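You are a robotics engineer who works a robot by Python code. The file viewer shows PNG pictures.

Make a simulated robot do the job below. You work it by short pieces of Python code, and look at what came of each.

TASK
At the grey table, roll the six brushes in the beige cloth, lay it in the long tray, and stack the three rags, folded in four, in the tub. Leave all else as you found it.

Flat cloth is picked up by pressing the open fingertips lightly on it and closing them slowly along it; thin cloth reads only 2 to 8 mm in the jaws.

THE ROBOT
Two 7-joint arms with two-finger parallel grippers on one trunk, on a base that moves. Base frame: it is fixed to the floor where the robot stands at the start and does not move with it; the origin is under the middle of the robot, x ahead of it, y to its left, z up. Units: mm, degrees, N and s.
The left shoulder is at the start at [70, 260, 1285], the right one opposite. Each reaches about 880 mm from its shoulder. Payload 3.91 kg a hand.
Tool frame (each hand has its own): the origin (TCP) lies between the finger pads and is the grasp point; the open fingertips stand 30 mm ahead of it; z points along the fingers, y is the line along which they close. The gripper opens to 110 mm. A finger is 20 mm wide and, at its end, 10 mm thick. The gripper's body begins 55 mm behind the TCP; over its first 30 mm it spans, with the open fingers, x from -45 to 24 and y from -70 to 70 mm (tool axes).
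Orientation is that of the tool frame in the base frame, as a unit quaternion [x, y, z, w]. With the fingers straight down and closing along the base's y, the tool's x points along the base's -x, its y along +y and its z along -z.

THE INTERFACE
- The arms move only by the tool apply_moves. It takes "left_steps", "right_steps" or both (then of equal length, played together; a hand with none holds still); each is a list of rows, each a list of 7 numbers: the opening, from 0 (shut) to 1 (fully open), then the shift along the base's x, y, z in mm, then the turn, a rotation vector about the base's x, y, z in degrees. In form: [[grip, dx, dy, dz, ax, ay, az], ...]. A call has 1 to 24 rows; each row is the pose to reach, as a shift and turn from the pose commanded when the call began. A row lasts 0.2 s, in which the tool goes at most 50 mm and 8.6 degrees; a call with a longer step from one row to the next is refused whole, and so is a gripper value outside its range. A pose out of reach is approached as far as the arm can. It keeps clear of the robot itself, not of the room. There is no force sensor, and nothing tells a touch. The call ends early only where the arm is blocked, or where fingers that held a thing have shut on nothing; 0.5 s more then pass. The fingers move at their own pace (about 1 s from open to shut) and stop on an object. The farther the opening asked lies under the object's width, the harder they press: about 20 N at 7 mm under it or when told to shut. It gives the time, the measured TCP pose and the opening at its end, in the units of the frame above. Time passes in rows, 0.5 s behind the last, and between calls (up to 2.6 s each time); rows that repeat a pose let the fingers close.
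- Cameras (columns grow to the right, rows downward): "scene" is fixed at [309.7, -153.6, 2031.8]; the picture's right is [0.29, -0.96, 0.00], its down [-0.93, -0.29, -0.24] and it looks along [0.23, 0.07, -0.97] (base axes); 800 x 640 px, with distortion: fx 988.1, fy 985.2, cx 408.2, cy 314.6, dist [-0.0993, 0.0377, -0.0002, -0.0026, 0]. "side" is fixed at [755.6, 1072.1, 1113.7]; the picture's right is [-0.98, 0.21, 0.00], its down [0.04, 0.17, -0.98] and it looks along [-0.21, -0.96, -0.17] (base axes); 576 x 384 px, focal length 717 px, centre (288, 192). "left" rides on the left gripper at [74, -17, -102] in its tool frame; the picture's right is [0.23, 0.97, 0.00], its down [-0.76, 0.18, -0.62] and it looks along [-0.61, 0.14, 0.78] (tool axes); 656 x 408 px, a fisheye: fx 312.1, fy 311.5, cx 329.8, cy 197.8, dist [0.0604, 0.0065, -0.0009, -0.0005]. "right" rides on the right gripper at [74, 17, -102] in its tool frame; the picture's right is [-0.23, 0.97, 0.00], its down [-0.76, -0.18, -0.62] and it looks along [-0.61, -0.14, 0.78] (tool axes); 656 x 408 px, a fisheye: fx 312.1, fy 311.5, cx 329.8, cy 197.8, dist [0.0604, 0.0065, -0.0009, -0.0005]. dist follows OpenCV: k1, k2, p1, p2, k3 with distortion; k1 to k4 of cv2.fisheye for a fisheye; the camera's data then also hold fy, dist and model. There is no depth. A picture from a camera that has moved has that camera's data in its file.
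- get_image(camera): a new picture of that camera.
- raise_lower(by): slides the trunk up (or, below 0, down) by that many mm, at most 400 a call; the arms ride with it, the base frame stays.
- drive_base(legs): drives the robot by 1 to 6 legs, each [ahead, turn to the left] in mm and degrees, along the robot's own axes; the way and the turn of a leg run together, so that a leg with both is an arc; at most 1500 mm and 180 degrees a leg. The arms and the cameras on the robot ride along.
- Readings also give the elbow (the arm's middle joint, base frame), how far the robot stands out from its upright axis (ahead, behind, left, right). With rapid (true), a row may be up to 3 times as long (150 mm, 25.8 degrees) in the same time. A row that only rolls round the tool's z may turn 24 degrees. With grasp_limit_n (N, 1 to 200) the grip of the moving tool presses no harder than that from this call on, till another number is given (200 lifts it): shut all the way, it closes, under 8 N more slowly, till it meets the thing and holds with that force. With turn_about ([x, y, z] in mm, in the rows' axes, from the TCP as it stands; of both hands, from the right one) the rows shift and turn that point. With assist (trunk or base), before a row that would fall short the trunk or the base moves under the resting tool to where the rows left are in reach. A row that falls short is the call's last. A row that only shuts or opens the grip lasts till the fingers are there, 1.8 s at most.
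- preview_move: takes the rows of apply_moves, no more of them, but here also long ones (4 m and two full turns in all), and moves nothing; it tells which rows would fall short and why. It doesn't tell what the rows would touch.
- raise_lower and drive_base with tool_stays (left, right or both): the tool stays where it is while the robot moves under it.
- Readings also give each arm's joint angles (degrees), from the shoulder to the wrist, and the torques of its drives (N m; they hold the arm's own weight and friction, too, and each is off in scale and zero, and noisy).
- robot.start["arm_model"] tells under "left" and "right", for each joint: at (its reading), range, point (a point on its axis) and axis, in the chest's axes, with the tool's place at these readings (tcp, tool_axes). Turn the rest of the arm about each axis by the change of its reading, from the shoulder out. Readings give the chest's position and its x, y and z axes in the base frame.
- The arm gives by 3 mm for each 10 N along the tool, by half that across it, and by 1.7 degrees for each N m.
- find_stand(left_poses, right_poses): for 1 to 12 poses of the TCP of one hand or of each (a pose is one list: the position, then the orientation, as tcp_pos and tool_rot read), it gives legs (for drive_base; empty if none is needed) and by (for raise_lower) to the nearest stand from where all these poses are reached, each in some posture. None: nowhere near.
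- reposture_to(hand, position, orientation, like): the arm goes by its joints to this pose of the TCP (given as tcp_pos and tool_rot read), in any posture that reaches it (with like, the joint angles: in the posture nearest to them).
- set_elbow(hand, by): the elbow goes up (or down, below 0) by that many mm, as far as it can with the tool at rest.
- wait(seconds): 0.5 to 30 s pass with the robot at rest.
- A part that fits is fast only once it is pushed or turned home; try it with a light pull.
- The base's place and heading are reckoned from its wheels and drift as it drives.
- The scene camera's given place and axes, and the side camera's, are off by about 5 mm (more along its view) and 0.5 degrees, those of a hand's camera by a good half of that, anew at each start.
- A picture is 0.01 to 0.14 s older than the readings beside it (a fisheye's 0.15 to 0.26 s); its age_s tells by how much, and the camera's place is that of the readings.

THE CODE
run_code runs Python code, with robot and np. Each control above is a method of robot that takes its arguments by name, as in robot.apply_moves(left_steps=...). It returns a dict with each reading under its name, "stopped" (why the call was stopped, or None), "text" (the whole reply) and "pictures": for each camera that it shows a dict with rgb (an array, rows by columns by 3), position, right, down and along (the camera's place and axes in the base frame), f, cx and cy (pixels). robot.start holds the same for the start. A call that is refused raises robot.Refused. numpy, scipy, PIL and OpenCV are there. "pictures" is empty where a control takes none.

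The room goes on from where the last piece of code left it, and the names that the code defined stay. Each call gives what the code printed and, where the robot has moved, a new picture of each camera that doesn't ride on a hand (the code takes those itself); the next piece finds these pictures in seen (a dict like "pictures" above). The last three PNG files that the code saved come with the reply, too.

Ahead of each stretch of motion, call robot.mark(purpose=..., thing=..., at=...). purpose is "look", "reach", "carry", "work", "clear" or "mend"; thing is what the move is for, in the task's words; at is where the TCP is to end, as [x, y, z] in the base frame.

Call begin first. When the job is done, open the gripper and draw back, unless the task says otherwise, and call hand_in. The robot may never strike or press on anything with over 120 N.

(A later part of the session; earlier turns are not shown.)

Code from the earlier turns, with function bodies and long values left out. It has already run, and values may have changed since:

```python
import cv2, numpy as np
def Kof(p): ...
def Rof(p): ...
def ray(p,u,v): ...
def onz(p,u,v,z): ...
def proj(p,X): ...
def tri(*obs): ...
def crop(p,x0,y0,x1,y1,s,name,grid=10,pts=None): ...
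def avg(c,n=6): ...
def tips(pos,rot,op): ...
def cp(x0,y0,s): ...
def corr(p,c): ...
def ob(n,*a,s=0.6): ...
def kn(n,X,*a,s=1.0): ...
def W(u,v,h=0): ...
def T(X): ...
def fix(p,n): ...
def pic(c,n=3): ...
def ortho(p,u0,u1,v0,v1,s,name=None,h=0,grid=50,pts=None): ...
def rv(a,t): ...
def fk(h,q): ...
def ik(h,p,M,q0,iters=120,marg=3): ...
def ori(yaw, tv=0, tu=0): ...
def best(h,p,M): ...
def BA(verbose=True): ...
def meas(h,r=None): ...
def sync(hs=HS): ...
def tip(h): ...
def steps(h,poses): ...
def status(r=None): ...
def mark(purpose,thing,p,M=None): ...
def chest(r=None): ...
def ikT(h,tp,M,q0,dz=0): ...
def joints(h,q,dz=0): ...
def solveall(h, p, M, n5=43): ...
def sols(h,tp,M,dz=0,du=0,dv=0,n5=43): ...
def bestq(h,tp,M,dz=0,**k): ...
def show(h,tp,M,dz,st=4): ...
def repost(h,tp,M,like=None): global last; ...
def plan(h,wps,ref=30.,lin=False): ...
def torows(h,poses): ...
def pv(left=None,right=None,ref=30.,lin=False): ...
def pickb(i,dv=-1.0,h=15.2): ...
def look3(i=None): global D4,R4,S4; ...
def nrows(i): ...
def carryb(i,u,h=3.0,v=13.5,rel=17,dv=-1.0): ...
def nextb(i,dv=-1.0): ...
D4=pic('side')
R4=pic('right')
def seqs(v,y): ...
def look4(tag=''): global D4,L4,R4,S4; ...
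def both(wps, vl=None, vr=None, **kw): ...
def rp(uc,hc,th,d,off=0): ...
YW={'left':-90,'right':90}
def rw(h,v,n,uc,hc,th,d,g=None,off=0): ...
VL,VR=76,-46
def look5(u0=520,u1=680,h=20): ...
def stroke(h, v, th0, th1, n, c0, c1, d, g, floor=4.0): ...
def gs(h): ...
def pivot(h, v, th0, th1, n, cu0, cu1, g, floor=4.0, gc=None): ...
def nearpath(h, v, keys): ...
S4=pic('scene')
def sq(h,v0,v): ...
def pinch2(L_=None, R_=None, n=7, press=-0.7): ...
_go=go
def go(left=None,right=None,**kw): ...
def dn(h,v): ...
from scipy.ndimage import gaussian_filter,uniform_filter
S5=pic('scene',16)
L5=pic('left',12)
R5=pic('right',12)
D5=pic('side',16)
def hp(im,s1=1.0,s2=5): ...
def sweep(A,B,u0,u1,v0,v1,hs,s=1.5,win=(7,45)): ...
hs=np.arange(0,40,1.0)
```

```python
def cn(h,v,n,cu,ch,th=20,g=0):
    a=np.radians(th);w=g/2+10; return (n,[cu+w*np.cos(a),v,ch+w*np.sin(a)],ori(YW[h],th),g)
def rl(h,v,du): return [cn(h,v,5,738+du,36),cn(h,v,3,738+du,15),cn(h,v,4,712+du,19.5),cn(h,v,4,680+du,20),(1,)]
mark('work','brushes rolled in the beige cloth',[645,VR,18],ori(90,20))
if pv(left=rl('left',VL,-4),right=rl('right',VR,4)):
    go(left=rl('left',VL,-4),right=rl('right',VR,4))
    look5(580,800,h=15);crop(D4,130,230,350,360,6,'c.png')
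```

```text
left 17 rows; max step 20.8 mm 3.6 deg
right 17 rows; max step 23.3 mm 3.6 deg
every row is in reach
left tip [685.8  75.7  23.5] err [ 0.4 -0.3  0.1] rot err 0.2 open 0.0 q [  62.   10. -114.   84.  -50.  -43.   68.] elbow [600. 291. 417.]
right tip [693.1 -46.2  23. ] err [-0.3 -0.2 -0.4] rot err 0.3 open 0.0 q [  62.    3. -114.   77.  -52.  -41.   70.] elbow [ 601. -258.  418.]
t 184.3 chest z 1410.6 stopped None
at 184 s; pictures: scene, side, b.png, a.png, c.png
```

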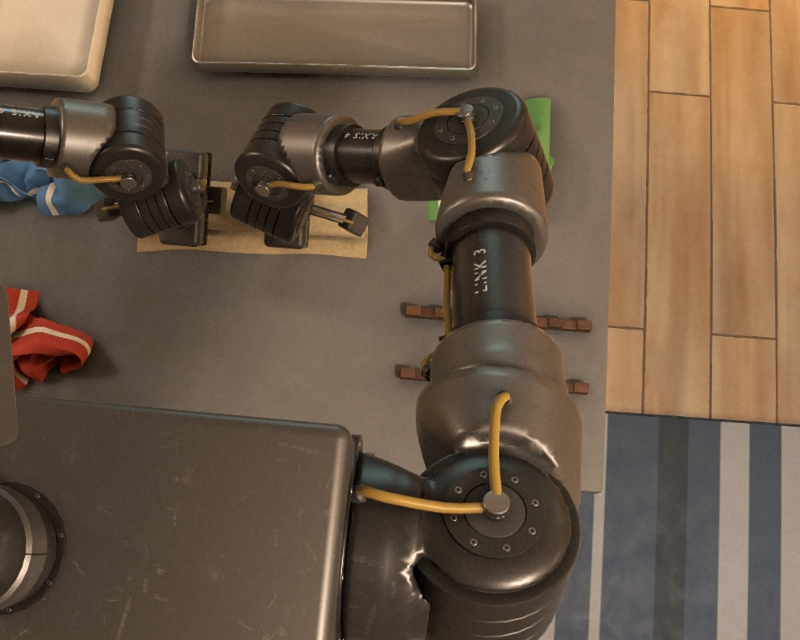

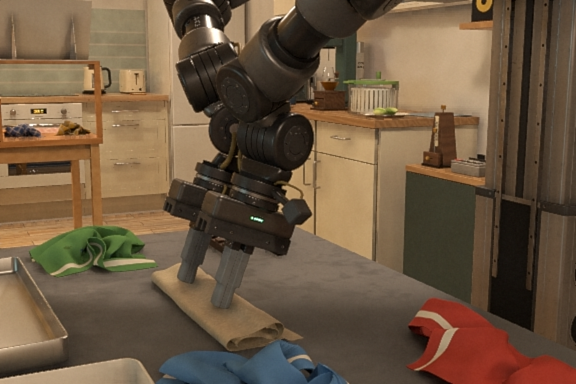

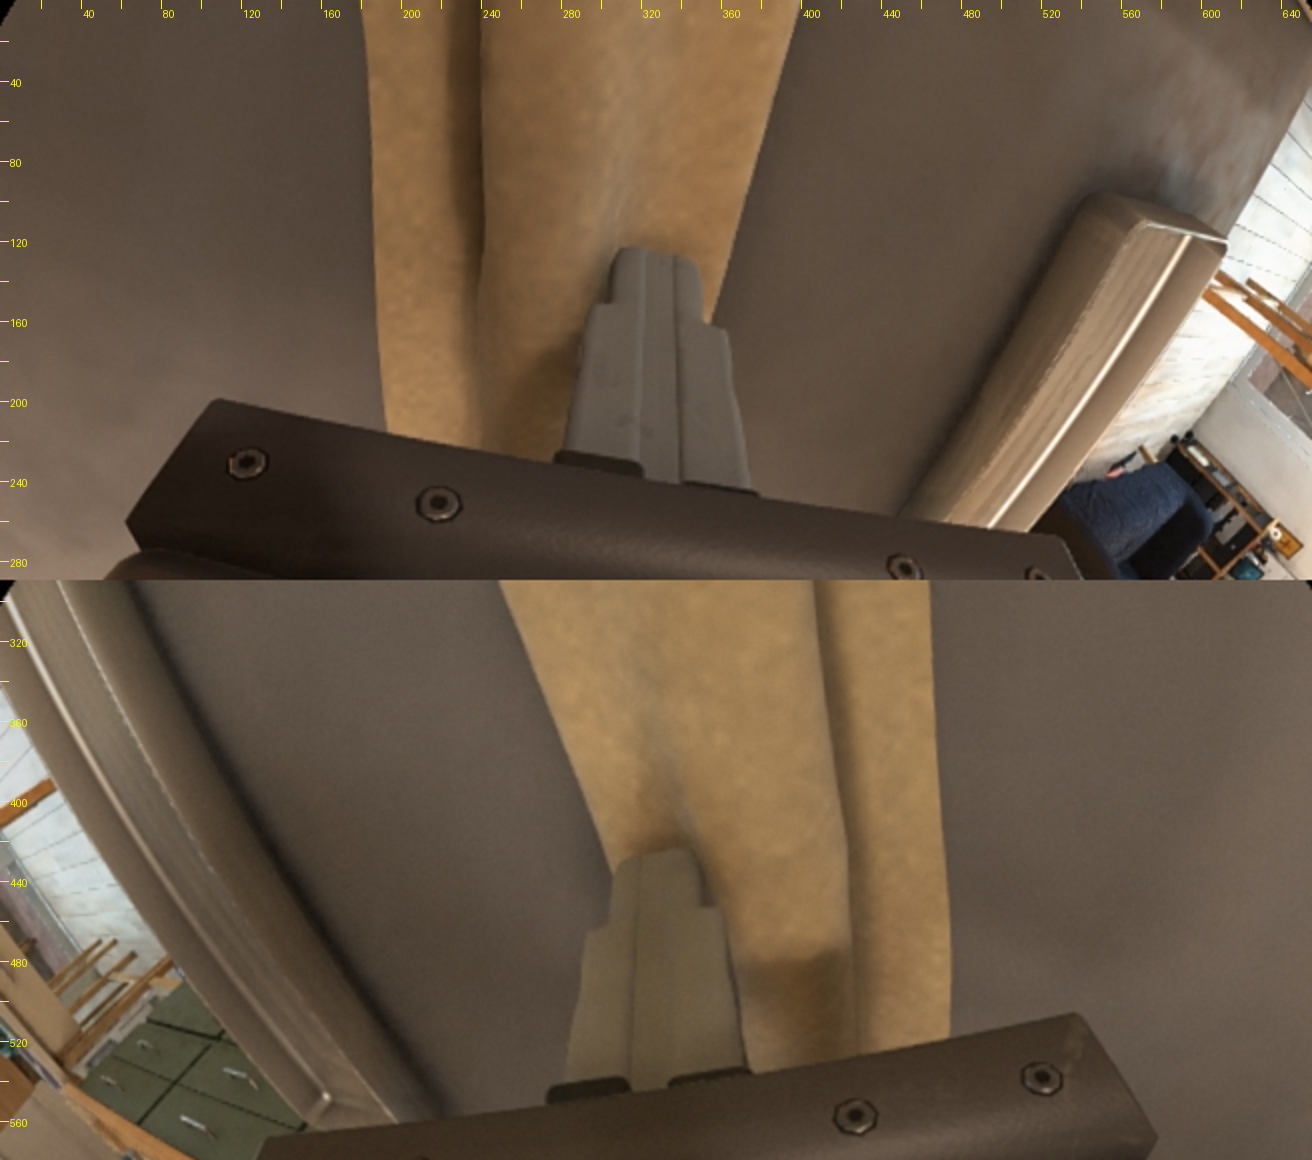

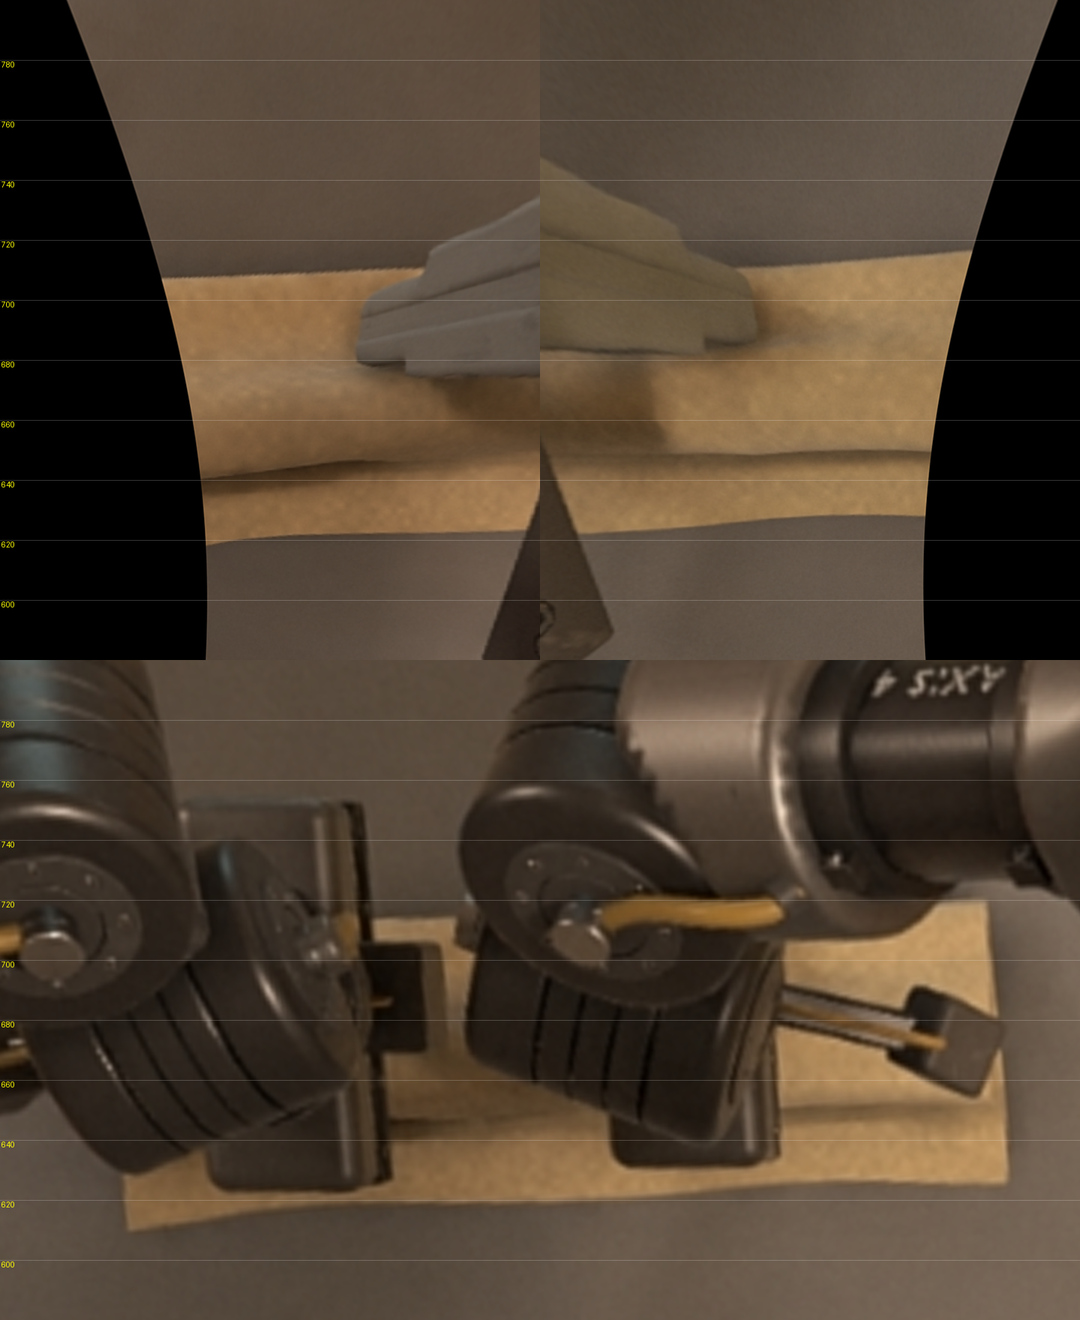

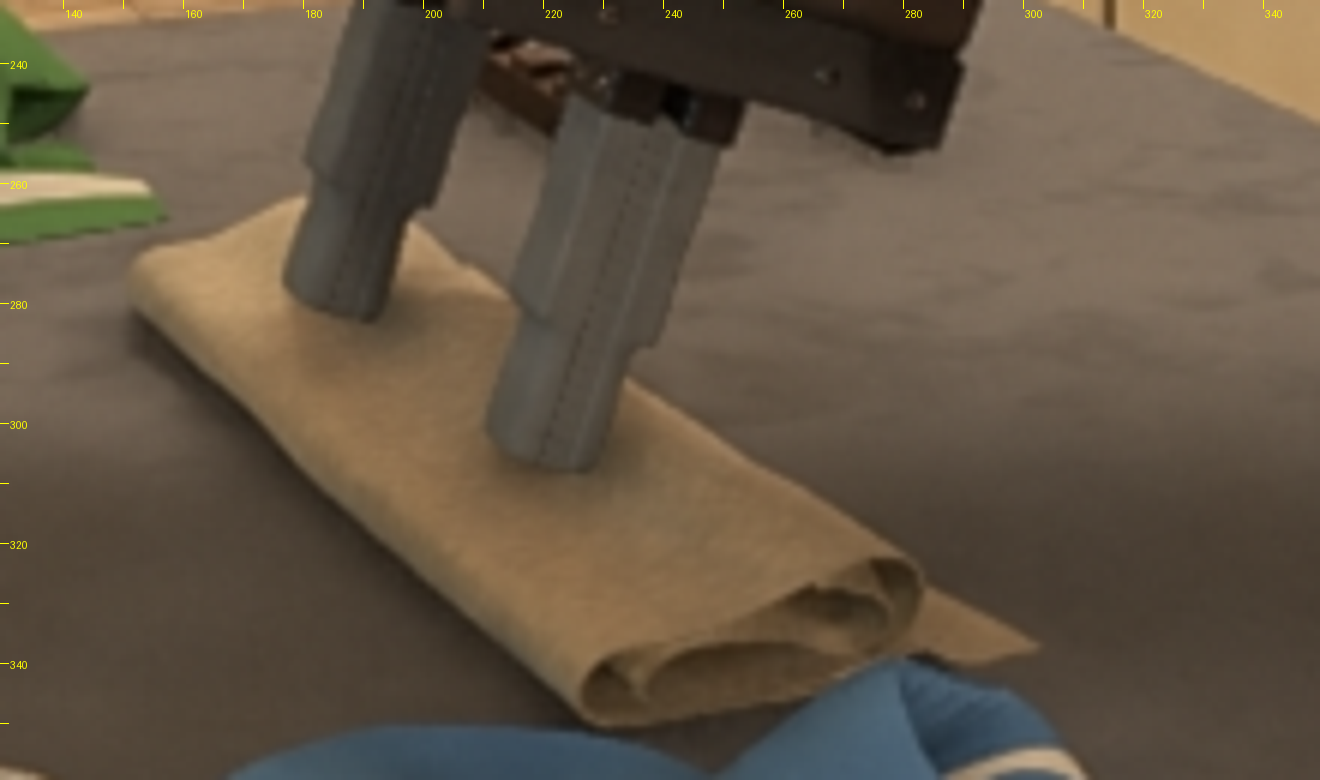

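```python
status()
look5(560,780,20)
```

```text
left tip [685.8  75.7  23.5] err [ 0.4 -0.3  0.1] rot err 0.2 open 0.0 q [  62.   10. -114.   84.  -50.  -43.   68.] elbow [600. 291. 417.]
right tip [693.1 -46.2  23. ] err [-0.3 -0.2 -0.4] rot err 0.3 open 0.0 q [  62.    3. -114.   77.  -52.  -41.   70.] elbow [ 601. -258.  418.]
t 184.3 chest z 1410.6 stopped None
at 184 s; pictures: b.png, a.png, c.png
```

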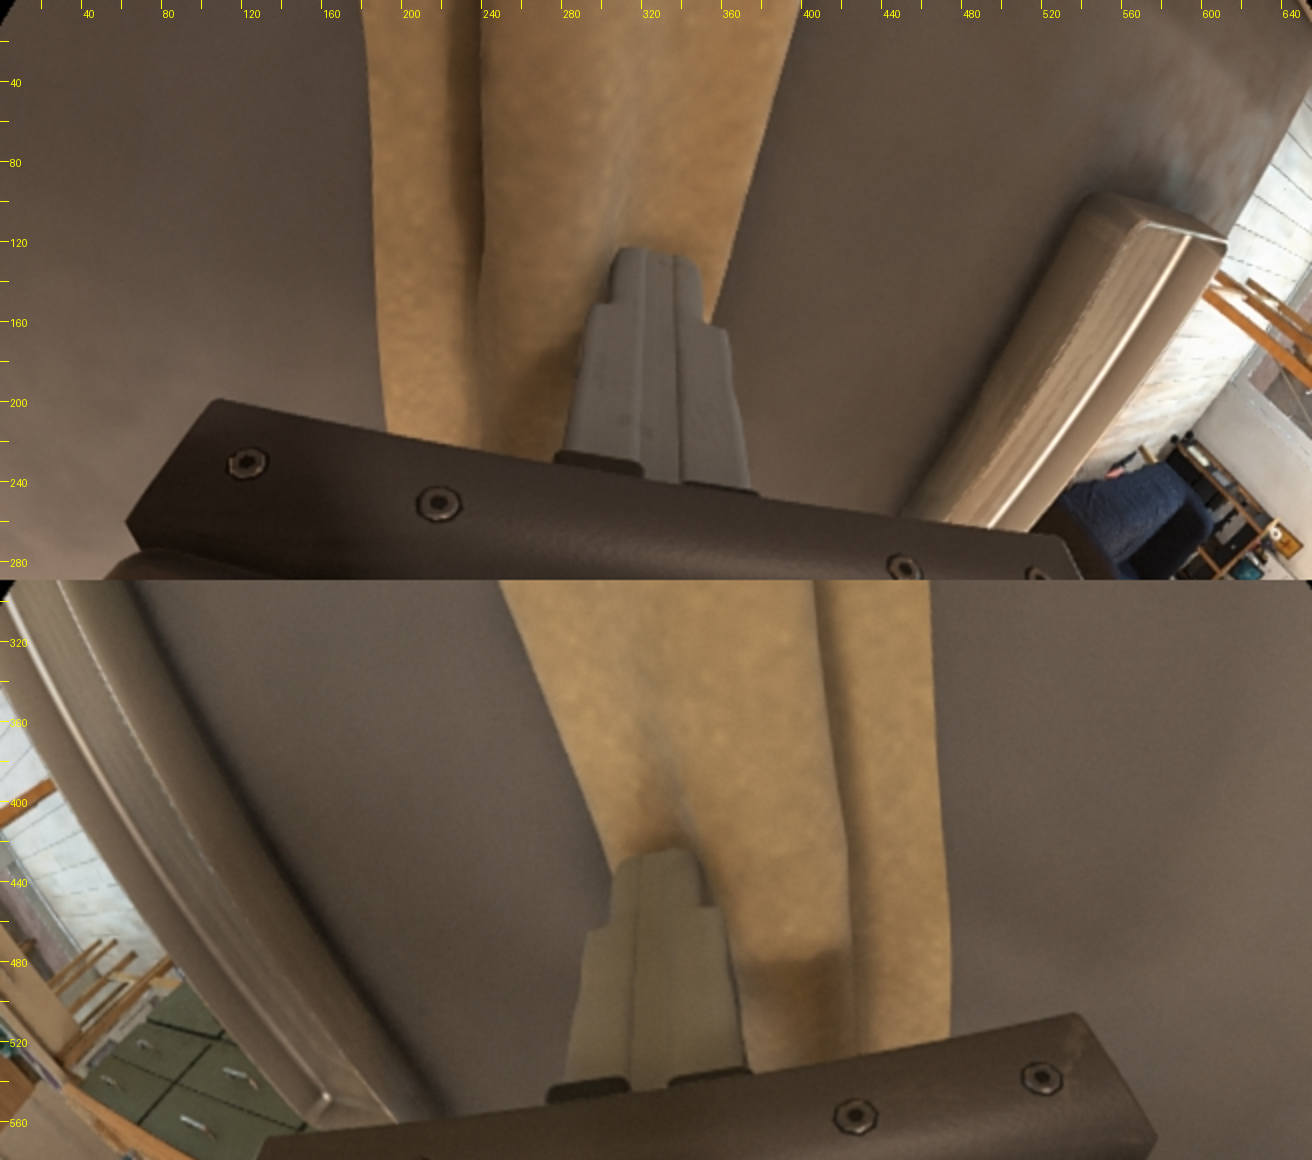

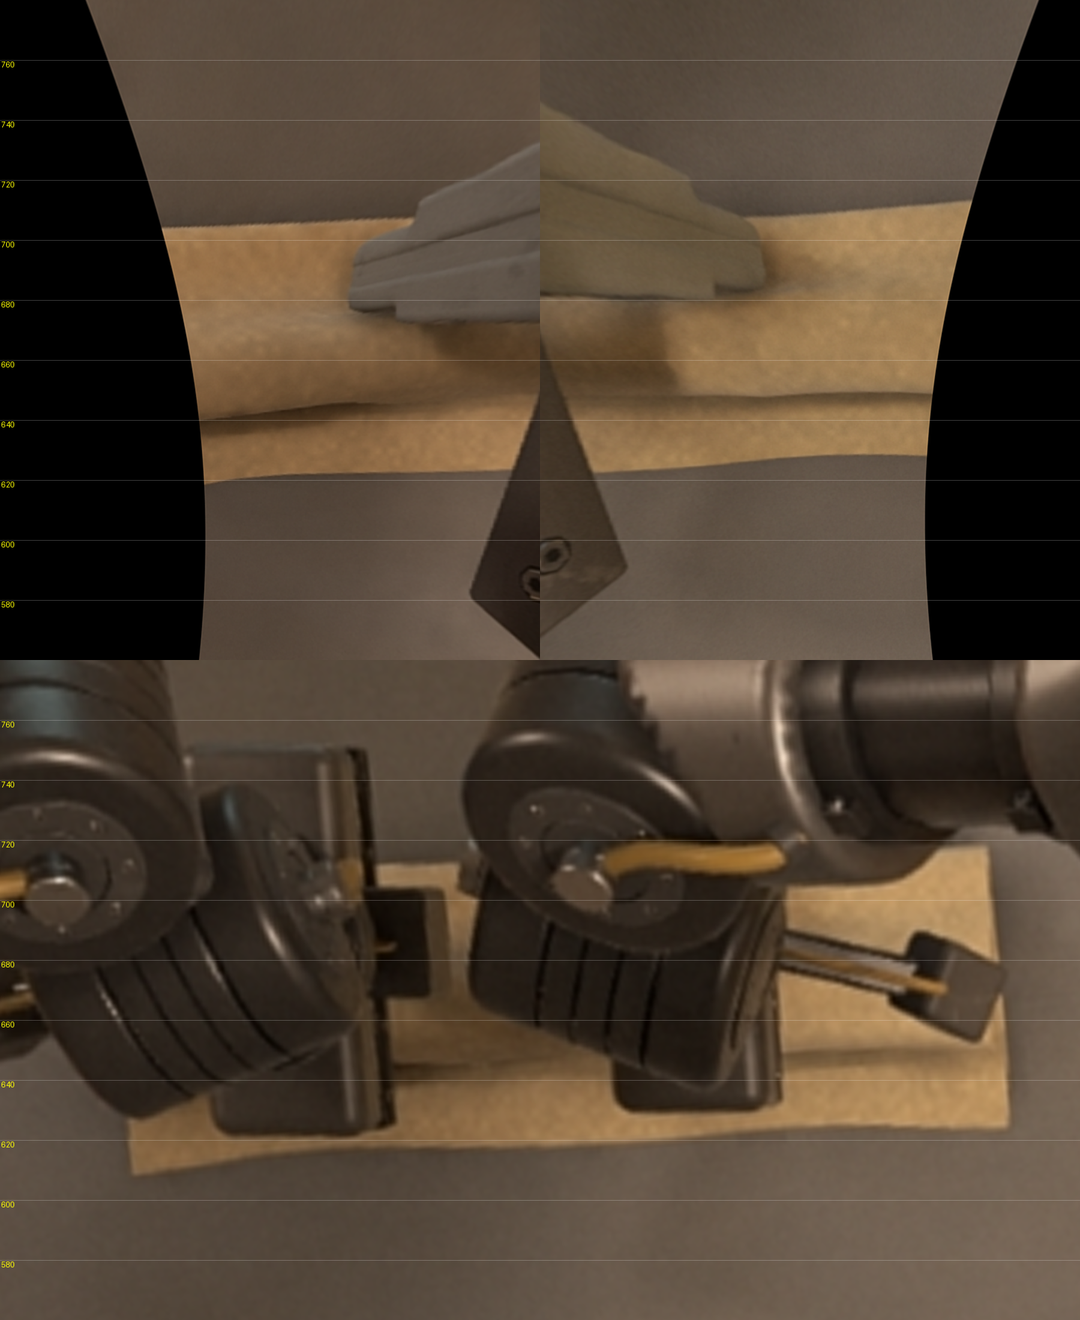

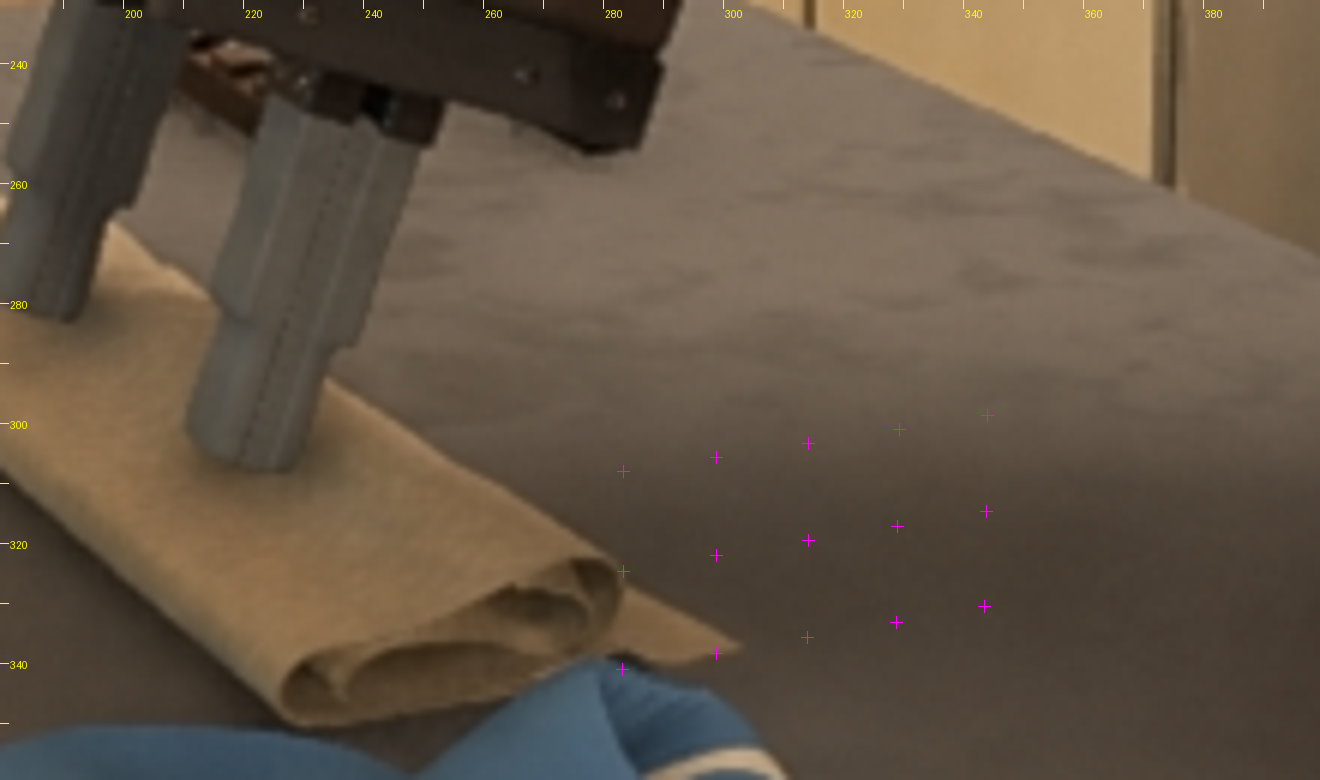

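```python
ortho(S4,820,1060,-300,180,3,'a.png',h=28,grid=20)
crop(D4,0,200,200,340,6,'c.png')
```

```text
at 184 s; pictures: a.png, c.png
```

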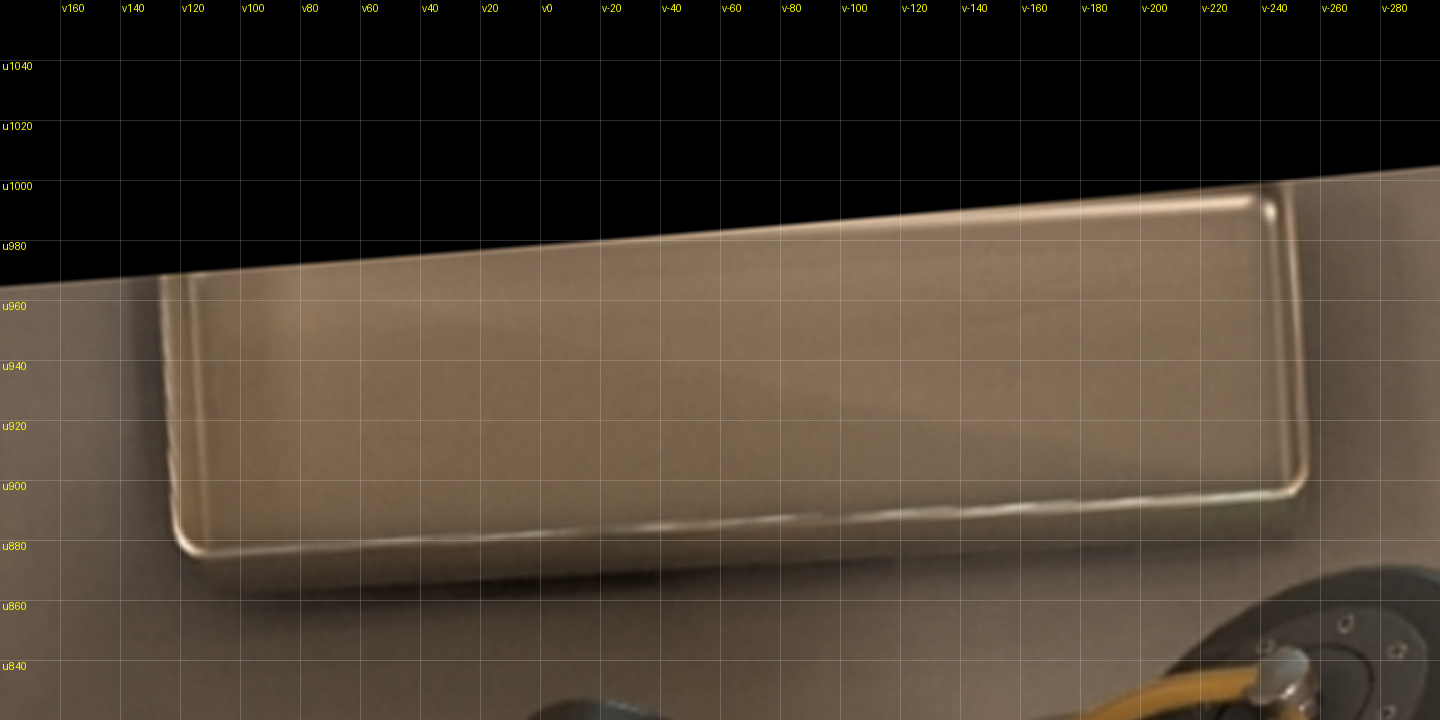

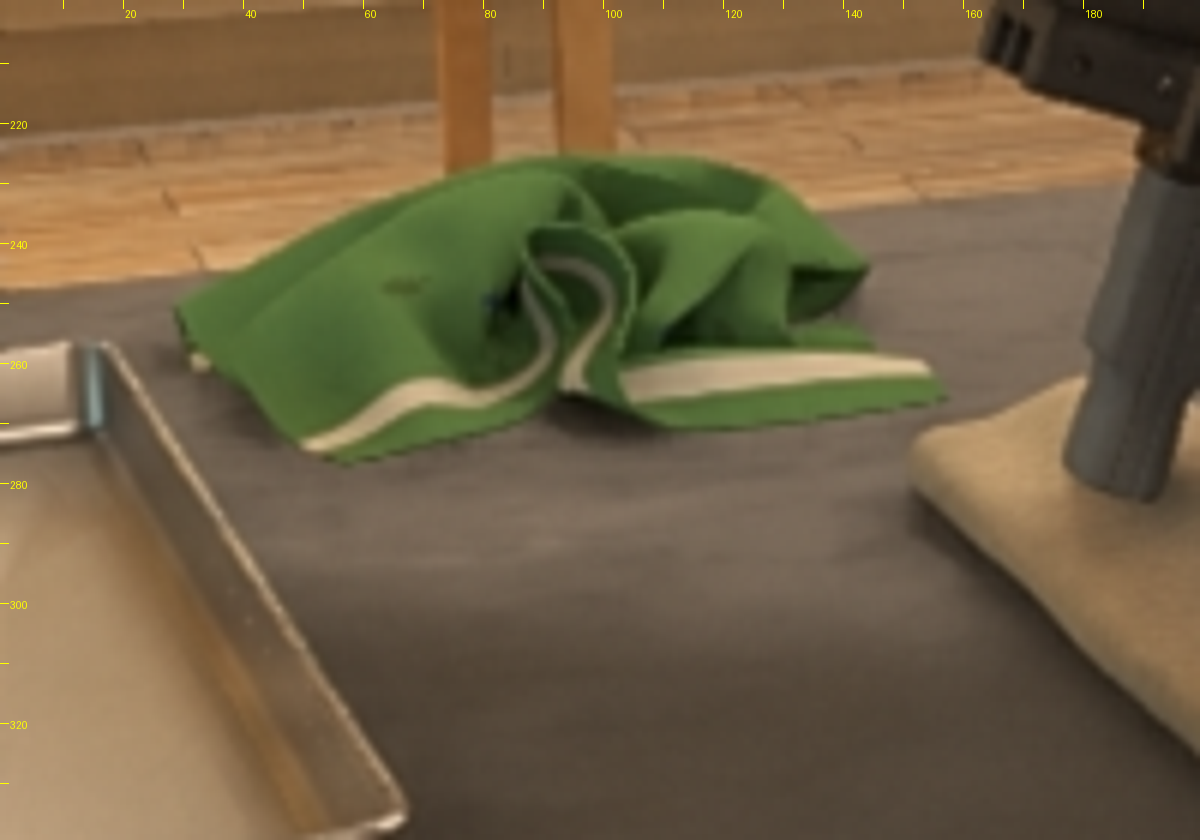

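```python
a=proj(S4,[W(898,-253,28),W(877,119,28)])
print(a)
for q,s in zip(a,[(17,256.3),(66.5,335.5)]):
    X,e=tri((S4,*q),(D4,*s));print(T(X).round(1),e.round(1))
crop(R4,0,0,200,300,4,'a.png',pts=proj(R4,[W(u,v,h) for v,u0 in((119,875),(-60,885),(-247,896)) for u in(u0,u0+110,u0+120) for h in(28,)]))
for dz in(0,-50,-100,-150,-200):
    for th in(30,40):
        for hh in(30,130):
            r=[bestq(h,[965,v,hh],ori(YW[h],th),dz) for h,v in(('left',-3),('right',-125))]
            print(dz,th,hh,[None if q is None else q.round().astype(int).tolist() for q in r])
```

```text
[[473.   67.1]
 [192.9  60.2]]
[ 896.2 -252.8   29.2] [0.9 0.9]
[875.6 118.6  29.7] [0.4 0.4]
0 30 30 [None, None]
0 30 130 [None, [59, 2, -57, 34, -36, -43, -11, 25]]
0 40 30 [None, None]
0 40 130 [[58, -11, -66, 26, -16, -42, -13, 12], [59, 9, -77, 48, -28, -40, 5, 32]]
-50 30 30 [None, [54, -6, -35, 19, -12, -41, -48, 17]]
-50 30 130 [[62, -13, -45, 25, -24, -54, -26, 10], [65, 6, -62, 42, -48, -43, 4, 29]]
-50 40 30 [None, [56, 3, -79, 34, -20, -33, -1, 26]]
-50 40 130 [[61, -5, -68, 40, -28, -50, -1, 18], [61, 12, -71, 57, -36, -47, 7, 35]]
-100 30 30 [None, [59, 2, -57, 34, -36, -43, -11, 25]]
-100 30 130 [[64, -10, -44, 34, -36, -61, -15, 13], [84, 5, -106, 49, -52, -15, 44, 28]]
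-100 40 30 [[58, -11, -66, 26, -16, -42, -13, 12], [59, 9, -77, 48, -28, -40, 5, 32]]
-100 40 130 [[63, -3, -63, 48, -36, -56, 2, 20], [61, 12, -59, 62, -44, -55, 5, 35]]
-150 30 30 [[62, -13, -45, 25, -24, -54, -26, 10], [65, 6, -62, 42, -48, -43, 4, 29]]
-150 30 130 [[69, -9, -43, 36, -48, -63, -5, 14], [93, 5, -116, 56, -52, -8, 54, 28]]
-150 40 30 [[61, -5, -68, 40, -28, -50, -1, 18], [61, 12, -71, 57, -36, -47, 7, 35]]
-150 40 130 [[68, -3, -61, 51, -48, -58, 12, 20], [90, 11, -111, 67, -48, -26, 54, 34]]
-200 30 30 [[64, -10, -44, 34, -36, -61, -15, 13], [84, 5, -106, 49, -52, -15, 44, 28]]
-200 30 130 [[76, -9, -45, 34, -60, -61, 6, 14], [98, 6, -115, 58, -56, -6, 55, 28]]
-200 40 30 [[63, -3, -63, 48, -36, -56, 2, 20], [61, 12, -59, 62, -44, -55, 5, 35]]
-200 40 130 [[75, -3, -63, 51, -60, -55, 24, 20], [96, 11, -112, 70, -52, -22, 58, 32]]
at 184 s; pictures: a.png
```

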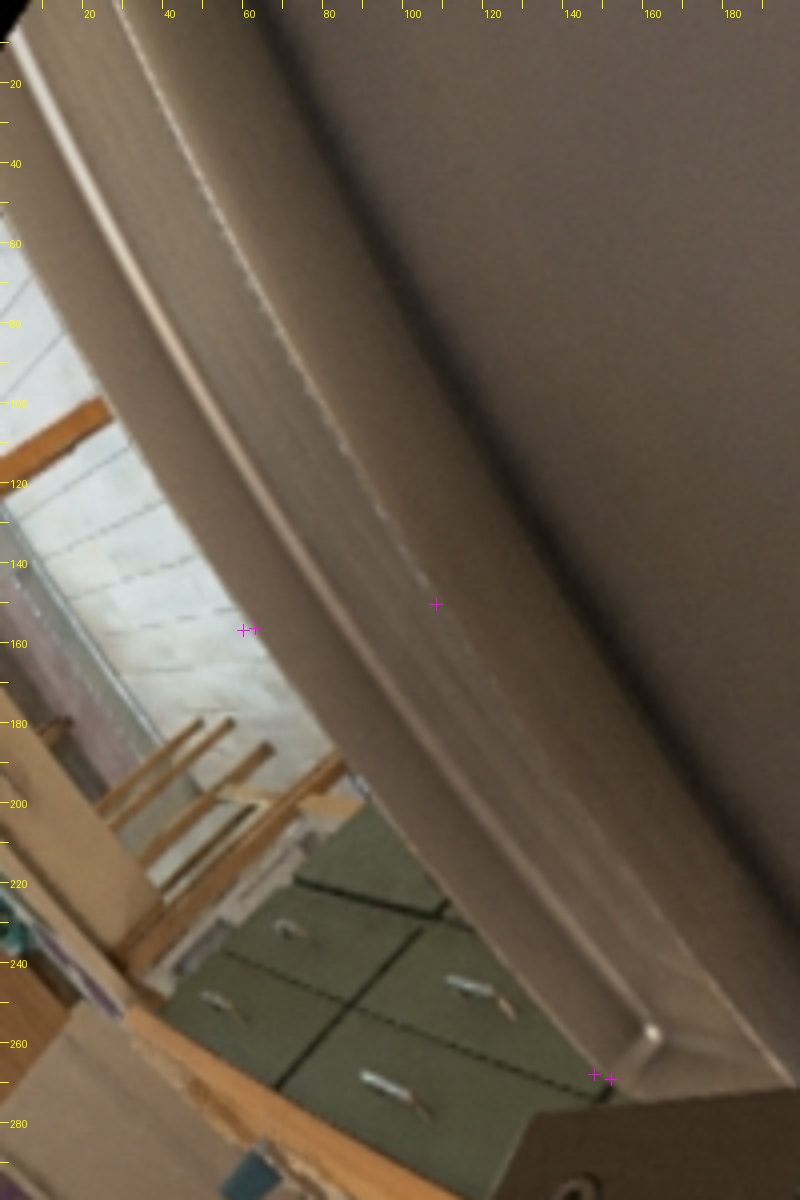

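```python
VL,VR=83,-53
mark('reach','the rolled cloth with the brushes',[680,VL,2.5],ori(-90))
f=lambda h,v,u:[(2,[tip(h)[0]-2,tip(h)[1],40],ori(YW[h],15),10),(4,[u,v,42],ori(YW[h],0),80),(4,[u,v,2.6],None,80)]
L_,R_=f('left',VL,679),f('right',VR,681)
if pv(left=L_,right=R_):
    go(left=L_,right=R_)
    look5(560,780,12)
```

```text
left 10 rows; max step 14.6 mm 3.8 deg
right 10 rows; max step 14.6 mm 3.8 deg
every row is in reach
left tip [678.8  82.5   2.5] err [-0.2 -0.5 -0.1] rot err 0.3 open 80.3 q [  62.    6. -110.   66.  -58.  -17.   60.] elbow [602. 267. 418.]
right tip [680.9 -53.5   2. ] err [-0.1 -0.5 -0.6] rot err 0.6 open 80.3 q [  62.    0. -110.   60.  -58.  -15.   60.] elbow [ 600. -238.  416.]
t 187.2 chest z 1411.3 stopped None
at 187 s; pictures: scene, side, b.png, a.png, c.png
```

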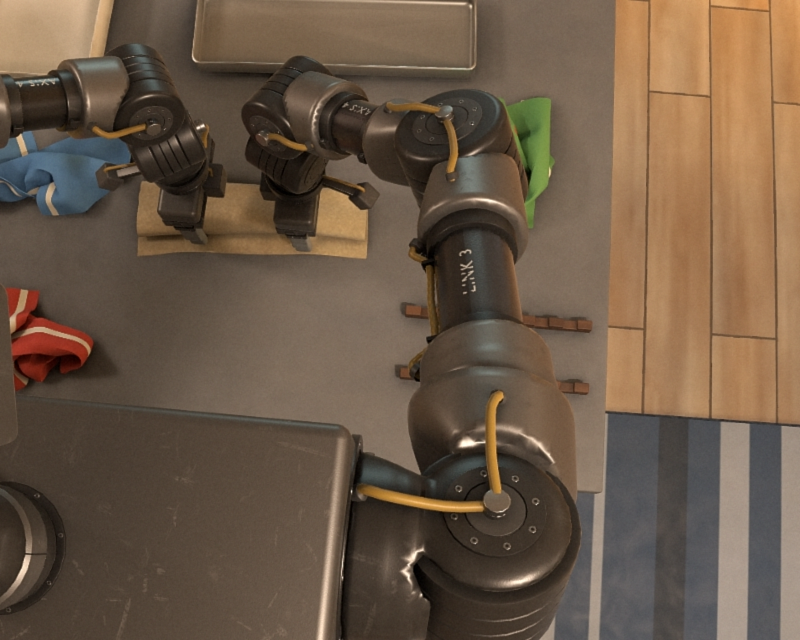

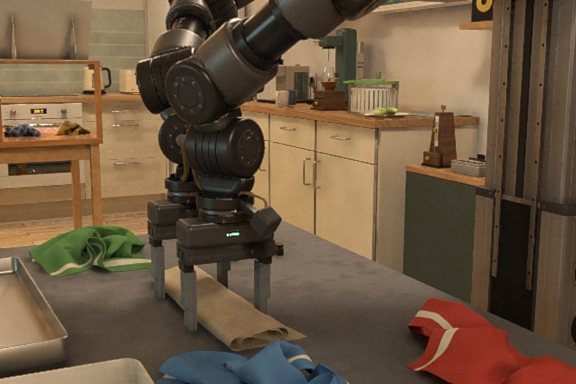

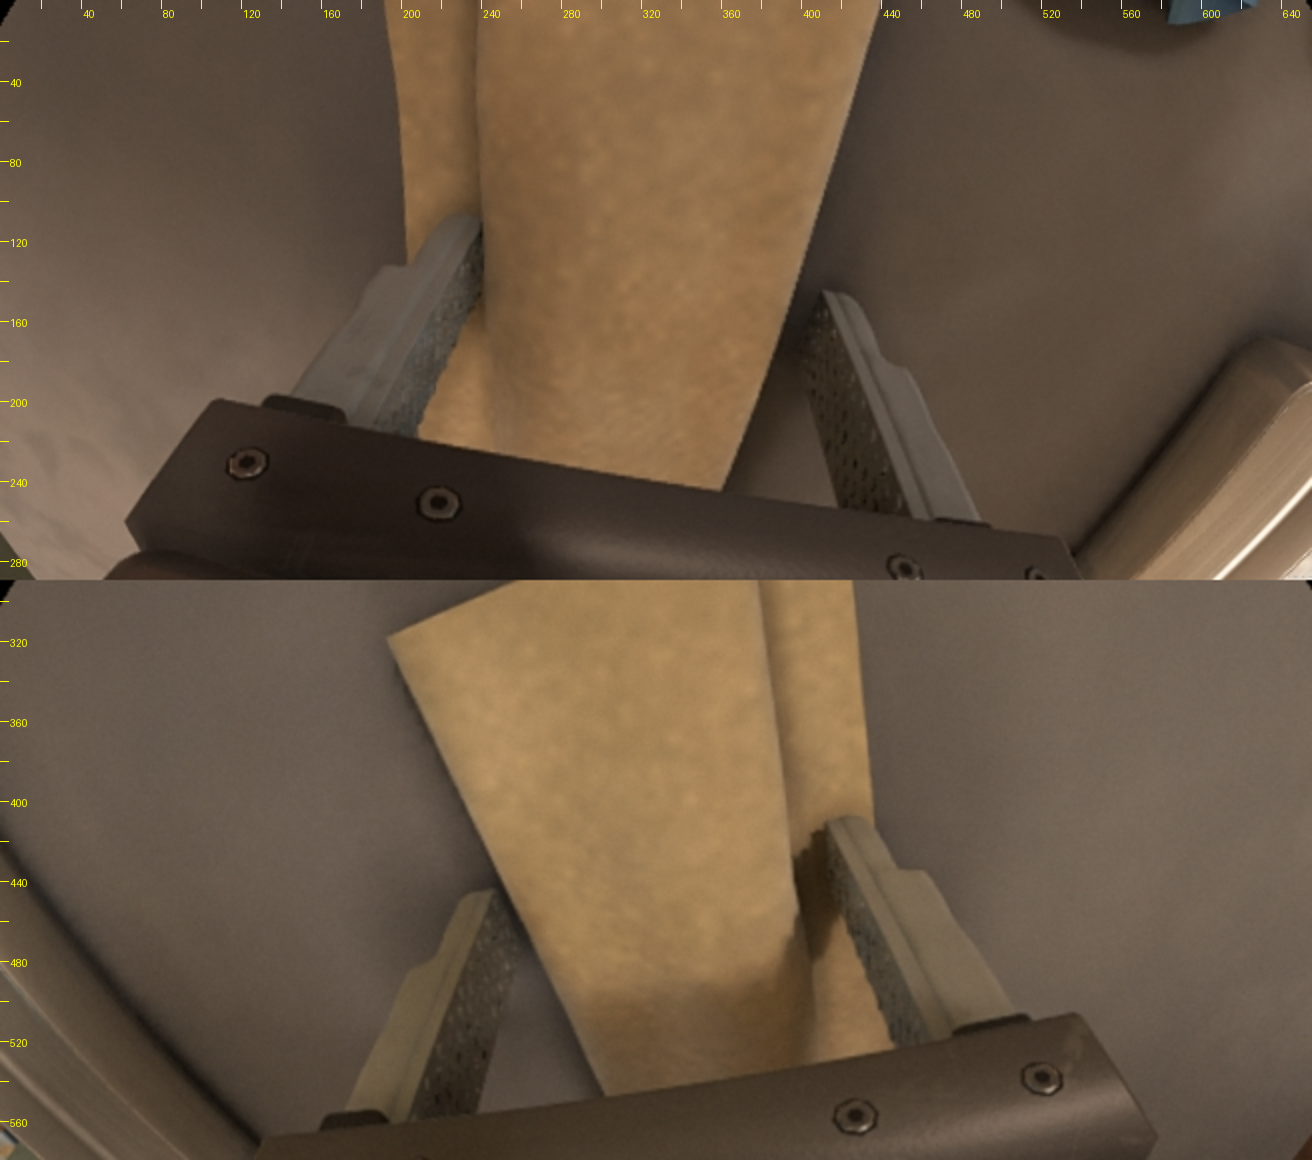

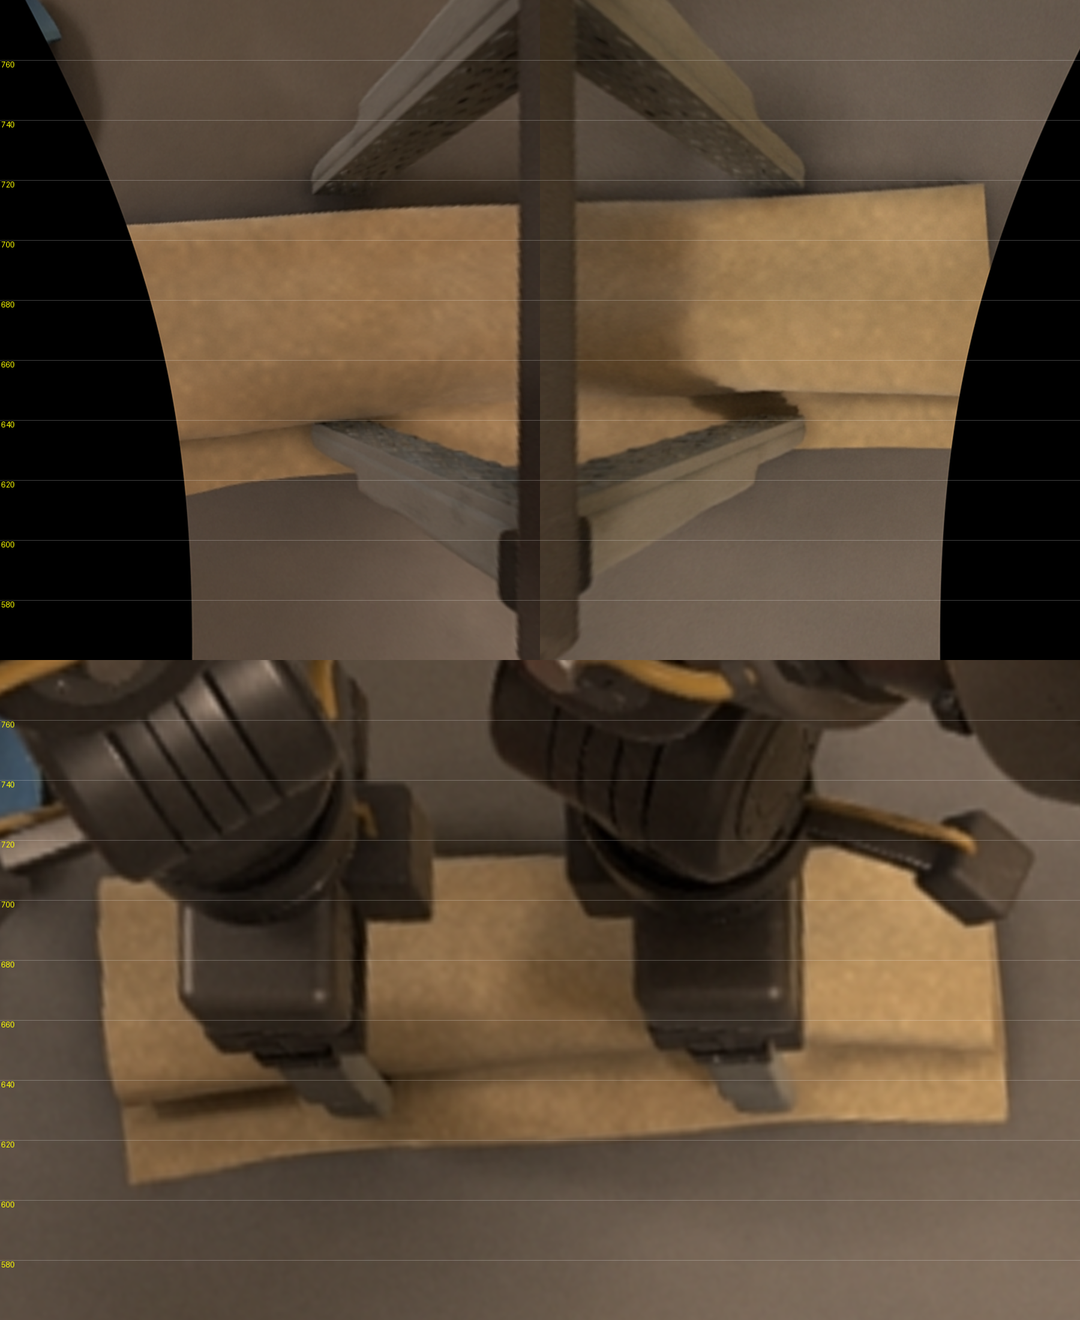

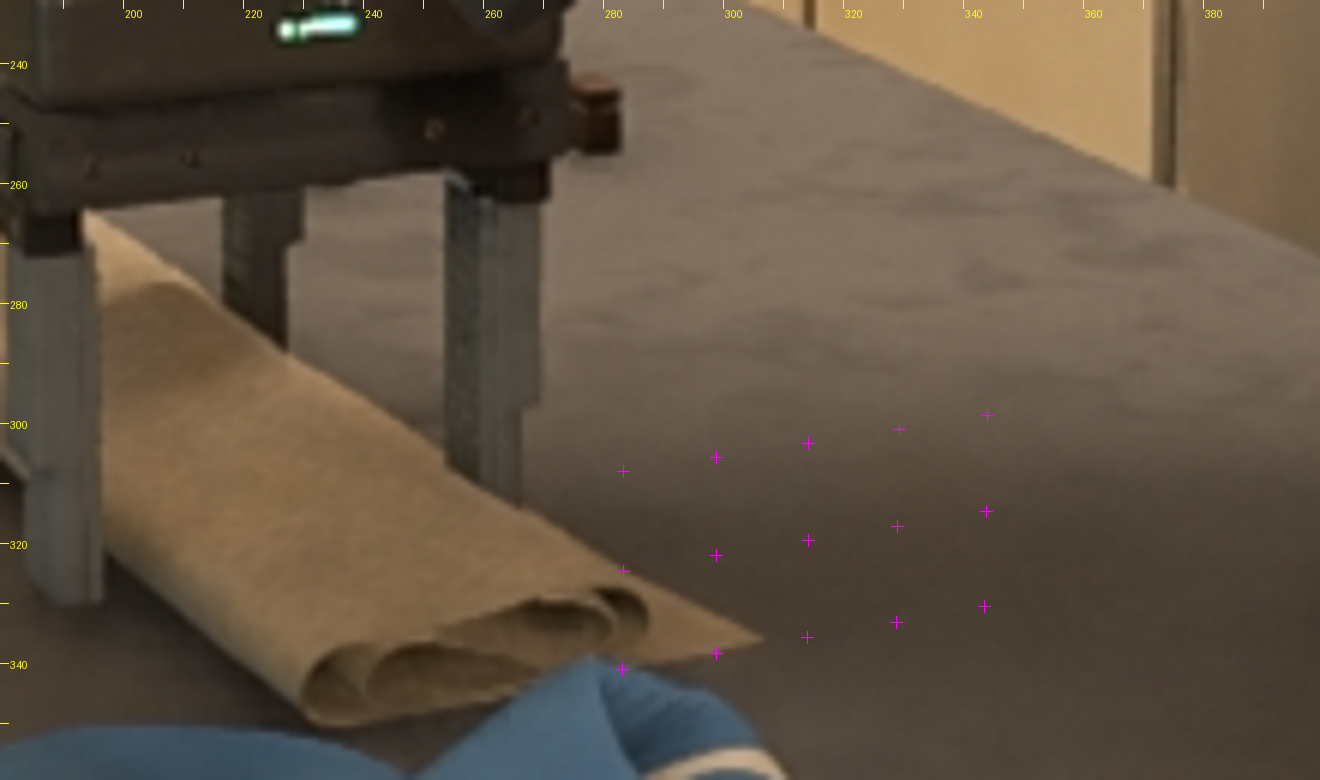

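```python
go(left=[(7,None,None,0),(2,)],right=[(7,None,None,0),(2,)],lin=True,grasp_limit_n=9)
look5(560,780,12)
```

```text
left tip [678.7  82.7   3. ] err [-0.3 -0.3  0.4] rot err 0.4 open 25.4 q [  62.    6. -109.   66.  -58.  -17.   60.] elbow [601. 268. 417.]
right tip [681.1 -53.1   3.3] err [ 0.1 -0.1  0.7] rot err 0.5 open 25.7 q [  62.    0. -110.   59.  -58.  -15.   60.] elbow [ 600. -238.  417.]
t 192.4 chest z 1411.3 stopped None
at 192 s; pictures: scene, side, b.png, a.png, c.png
```

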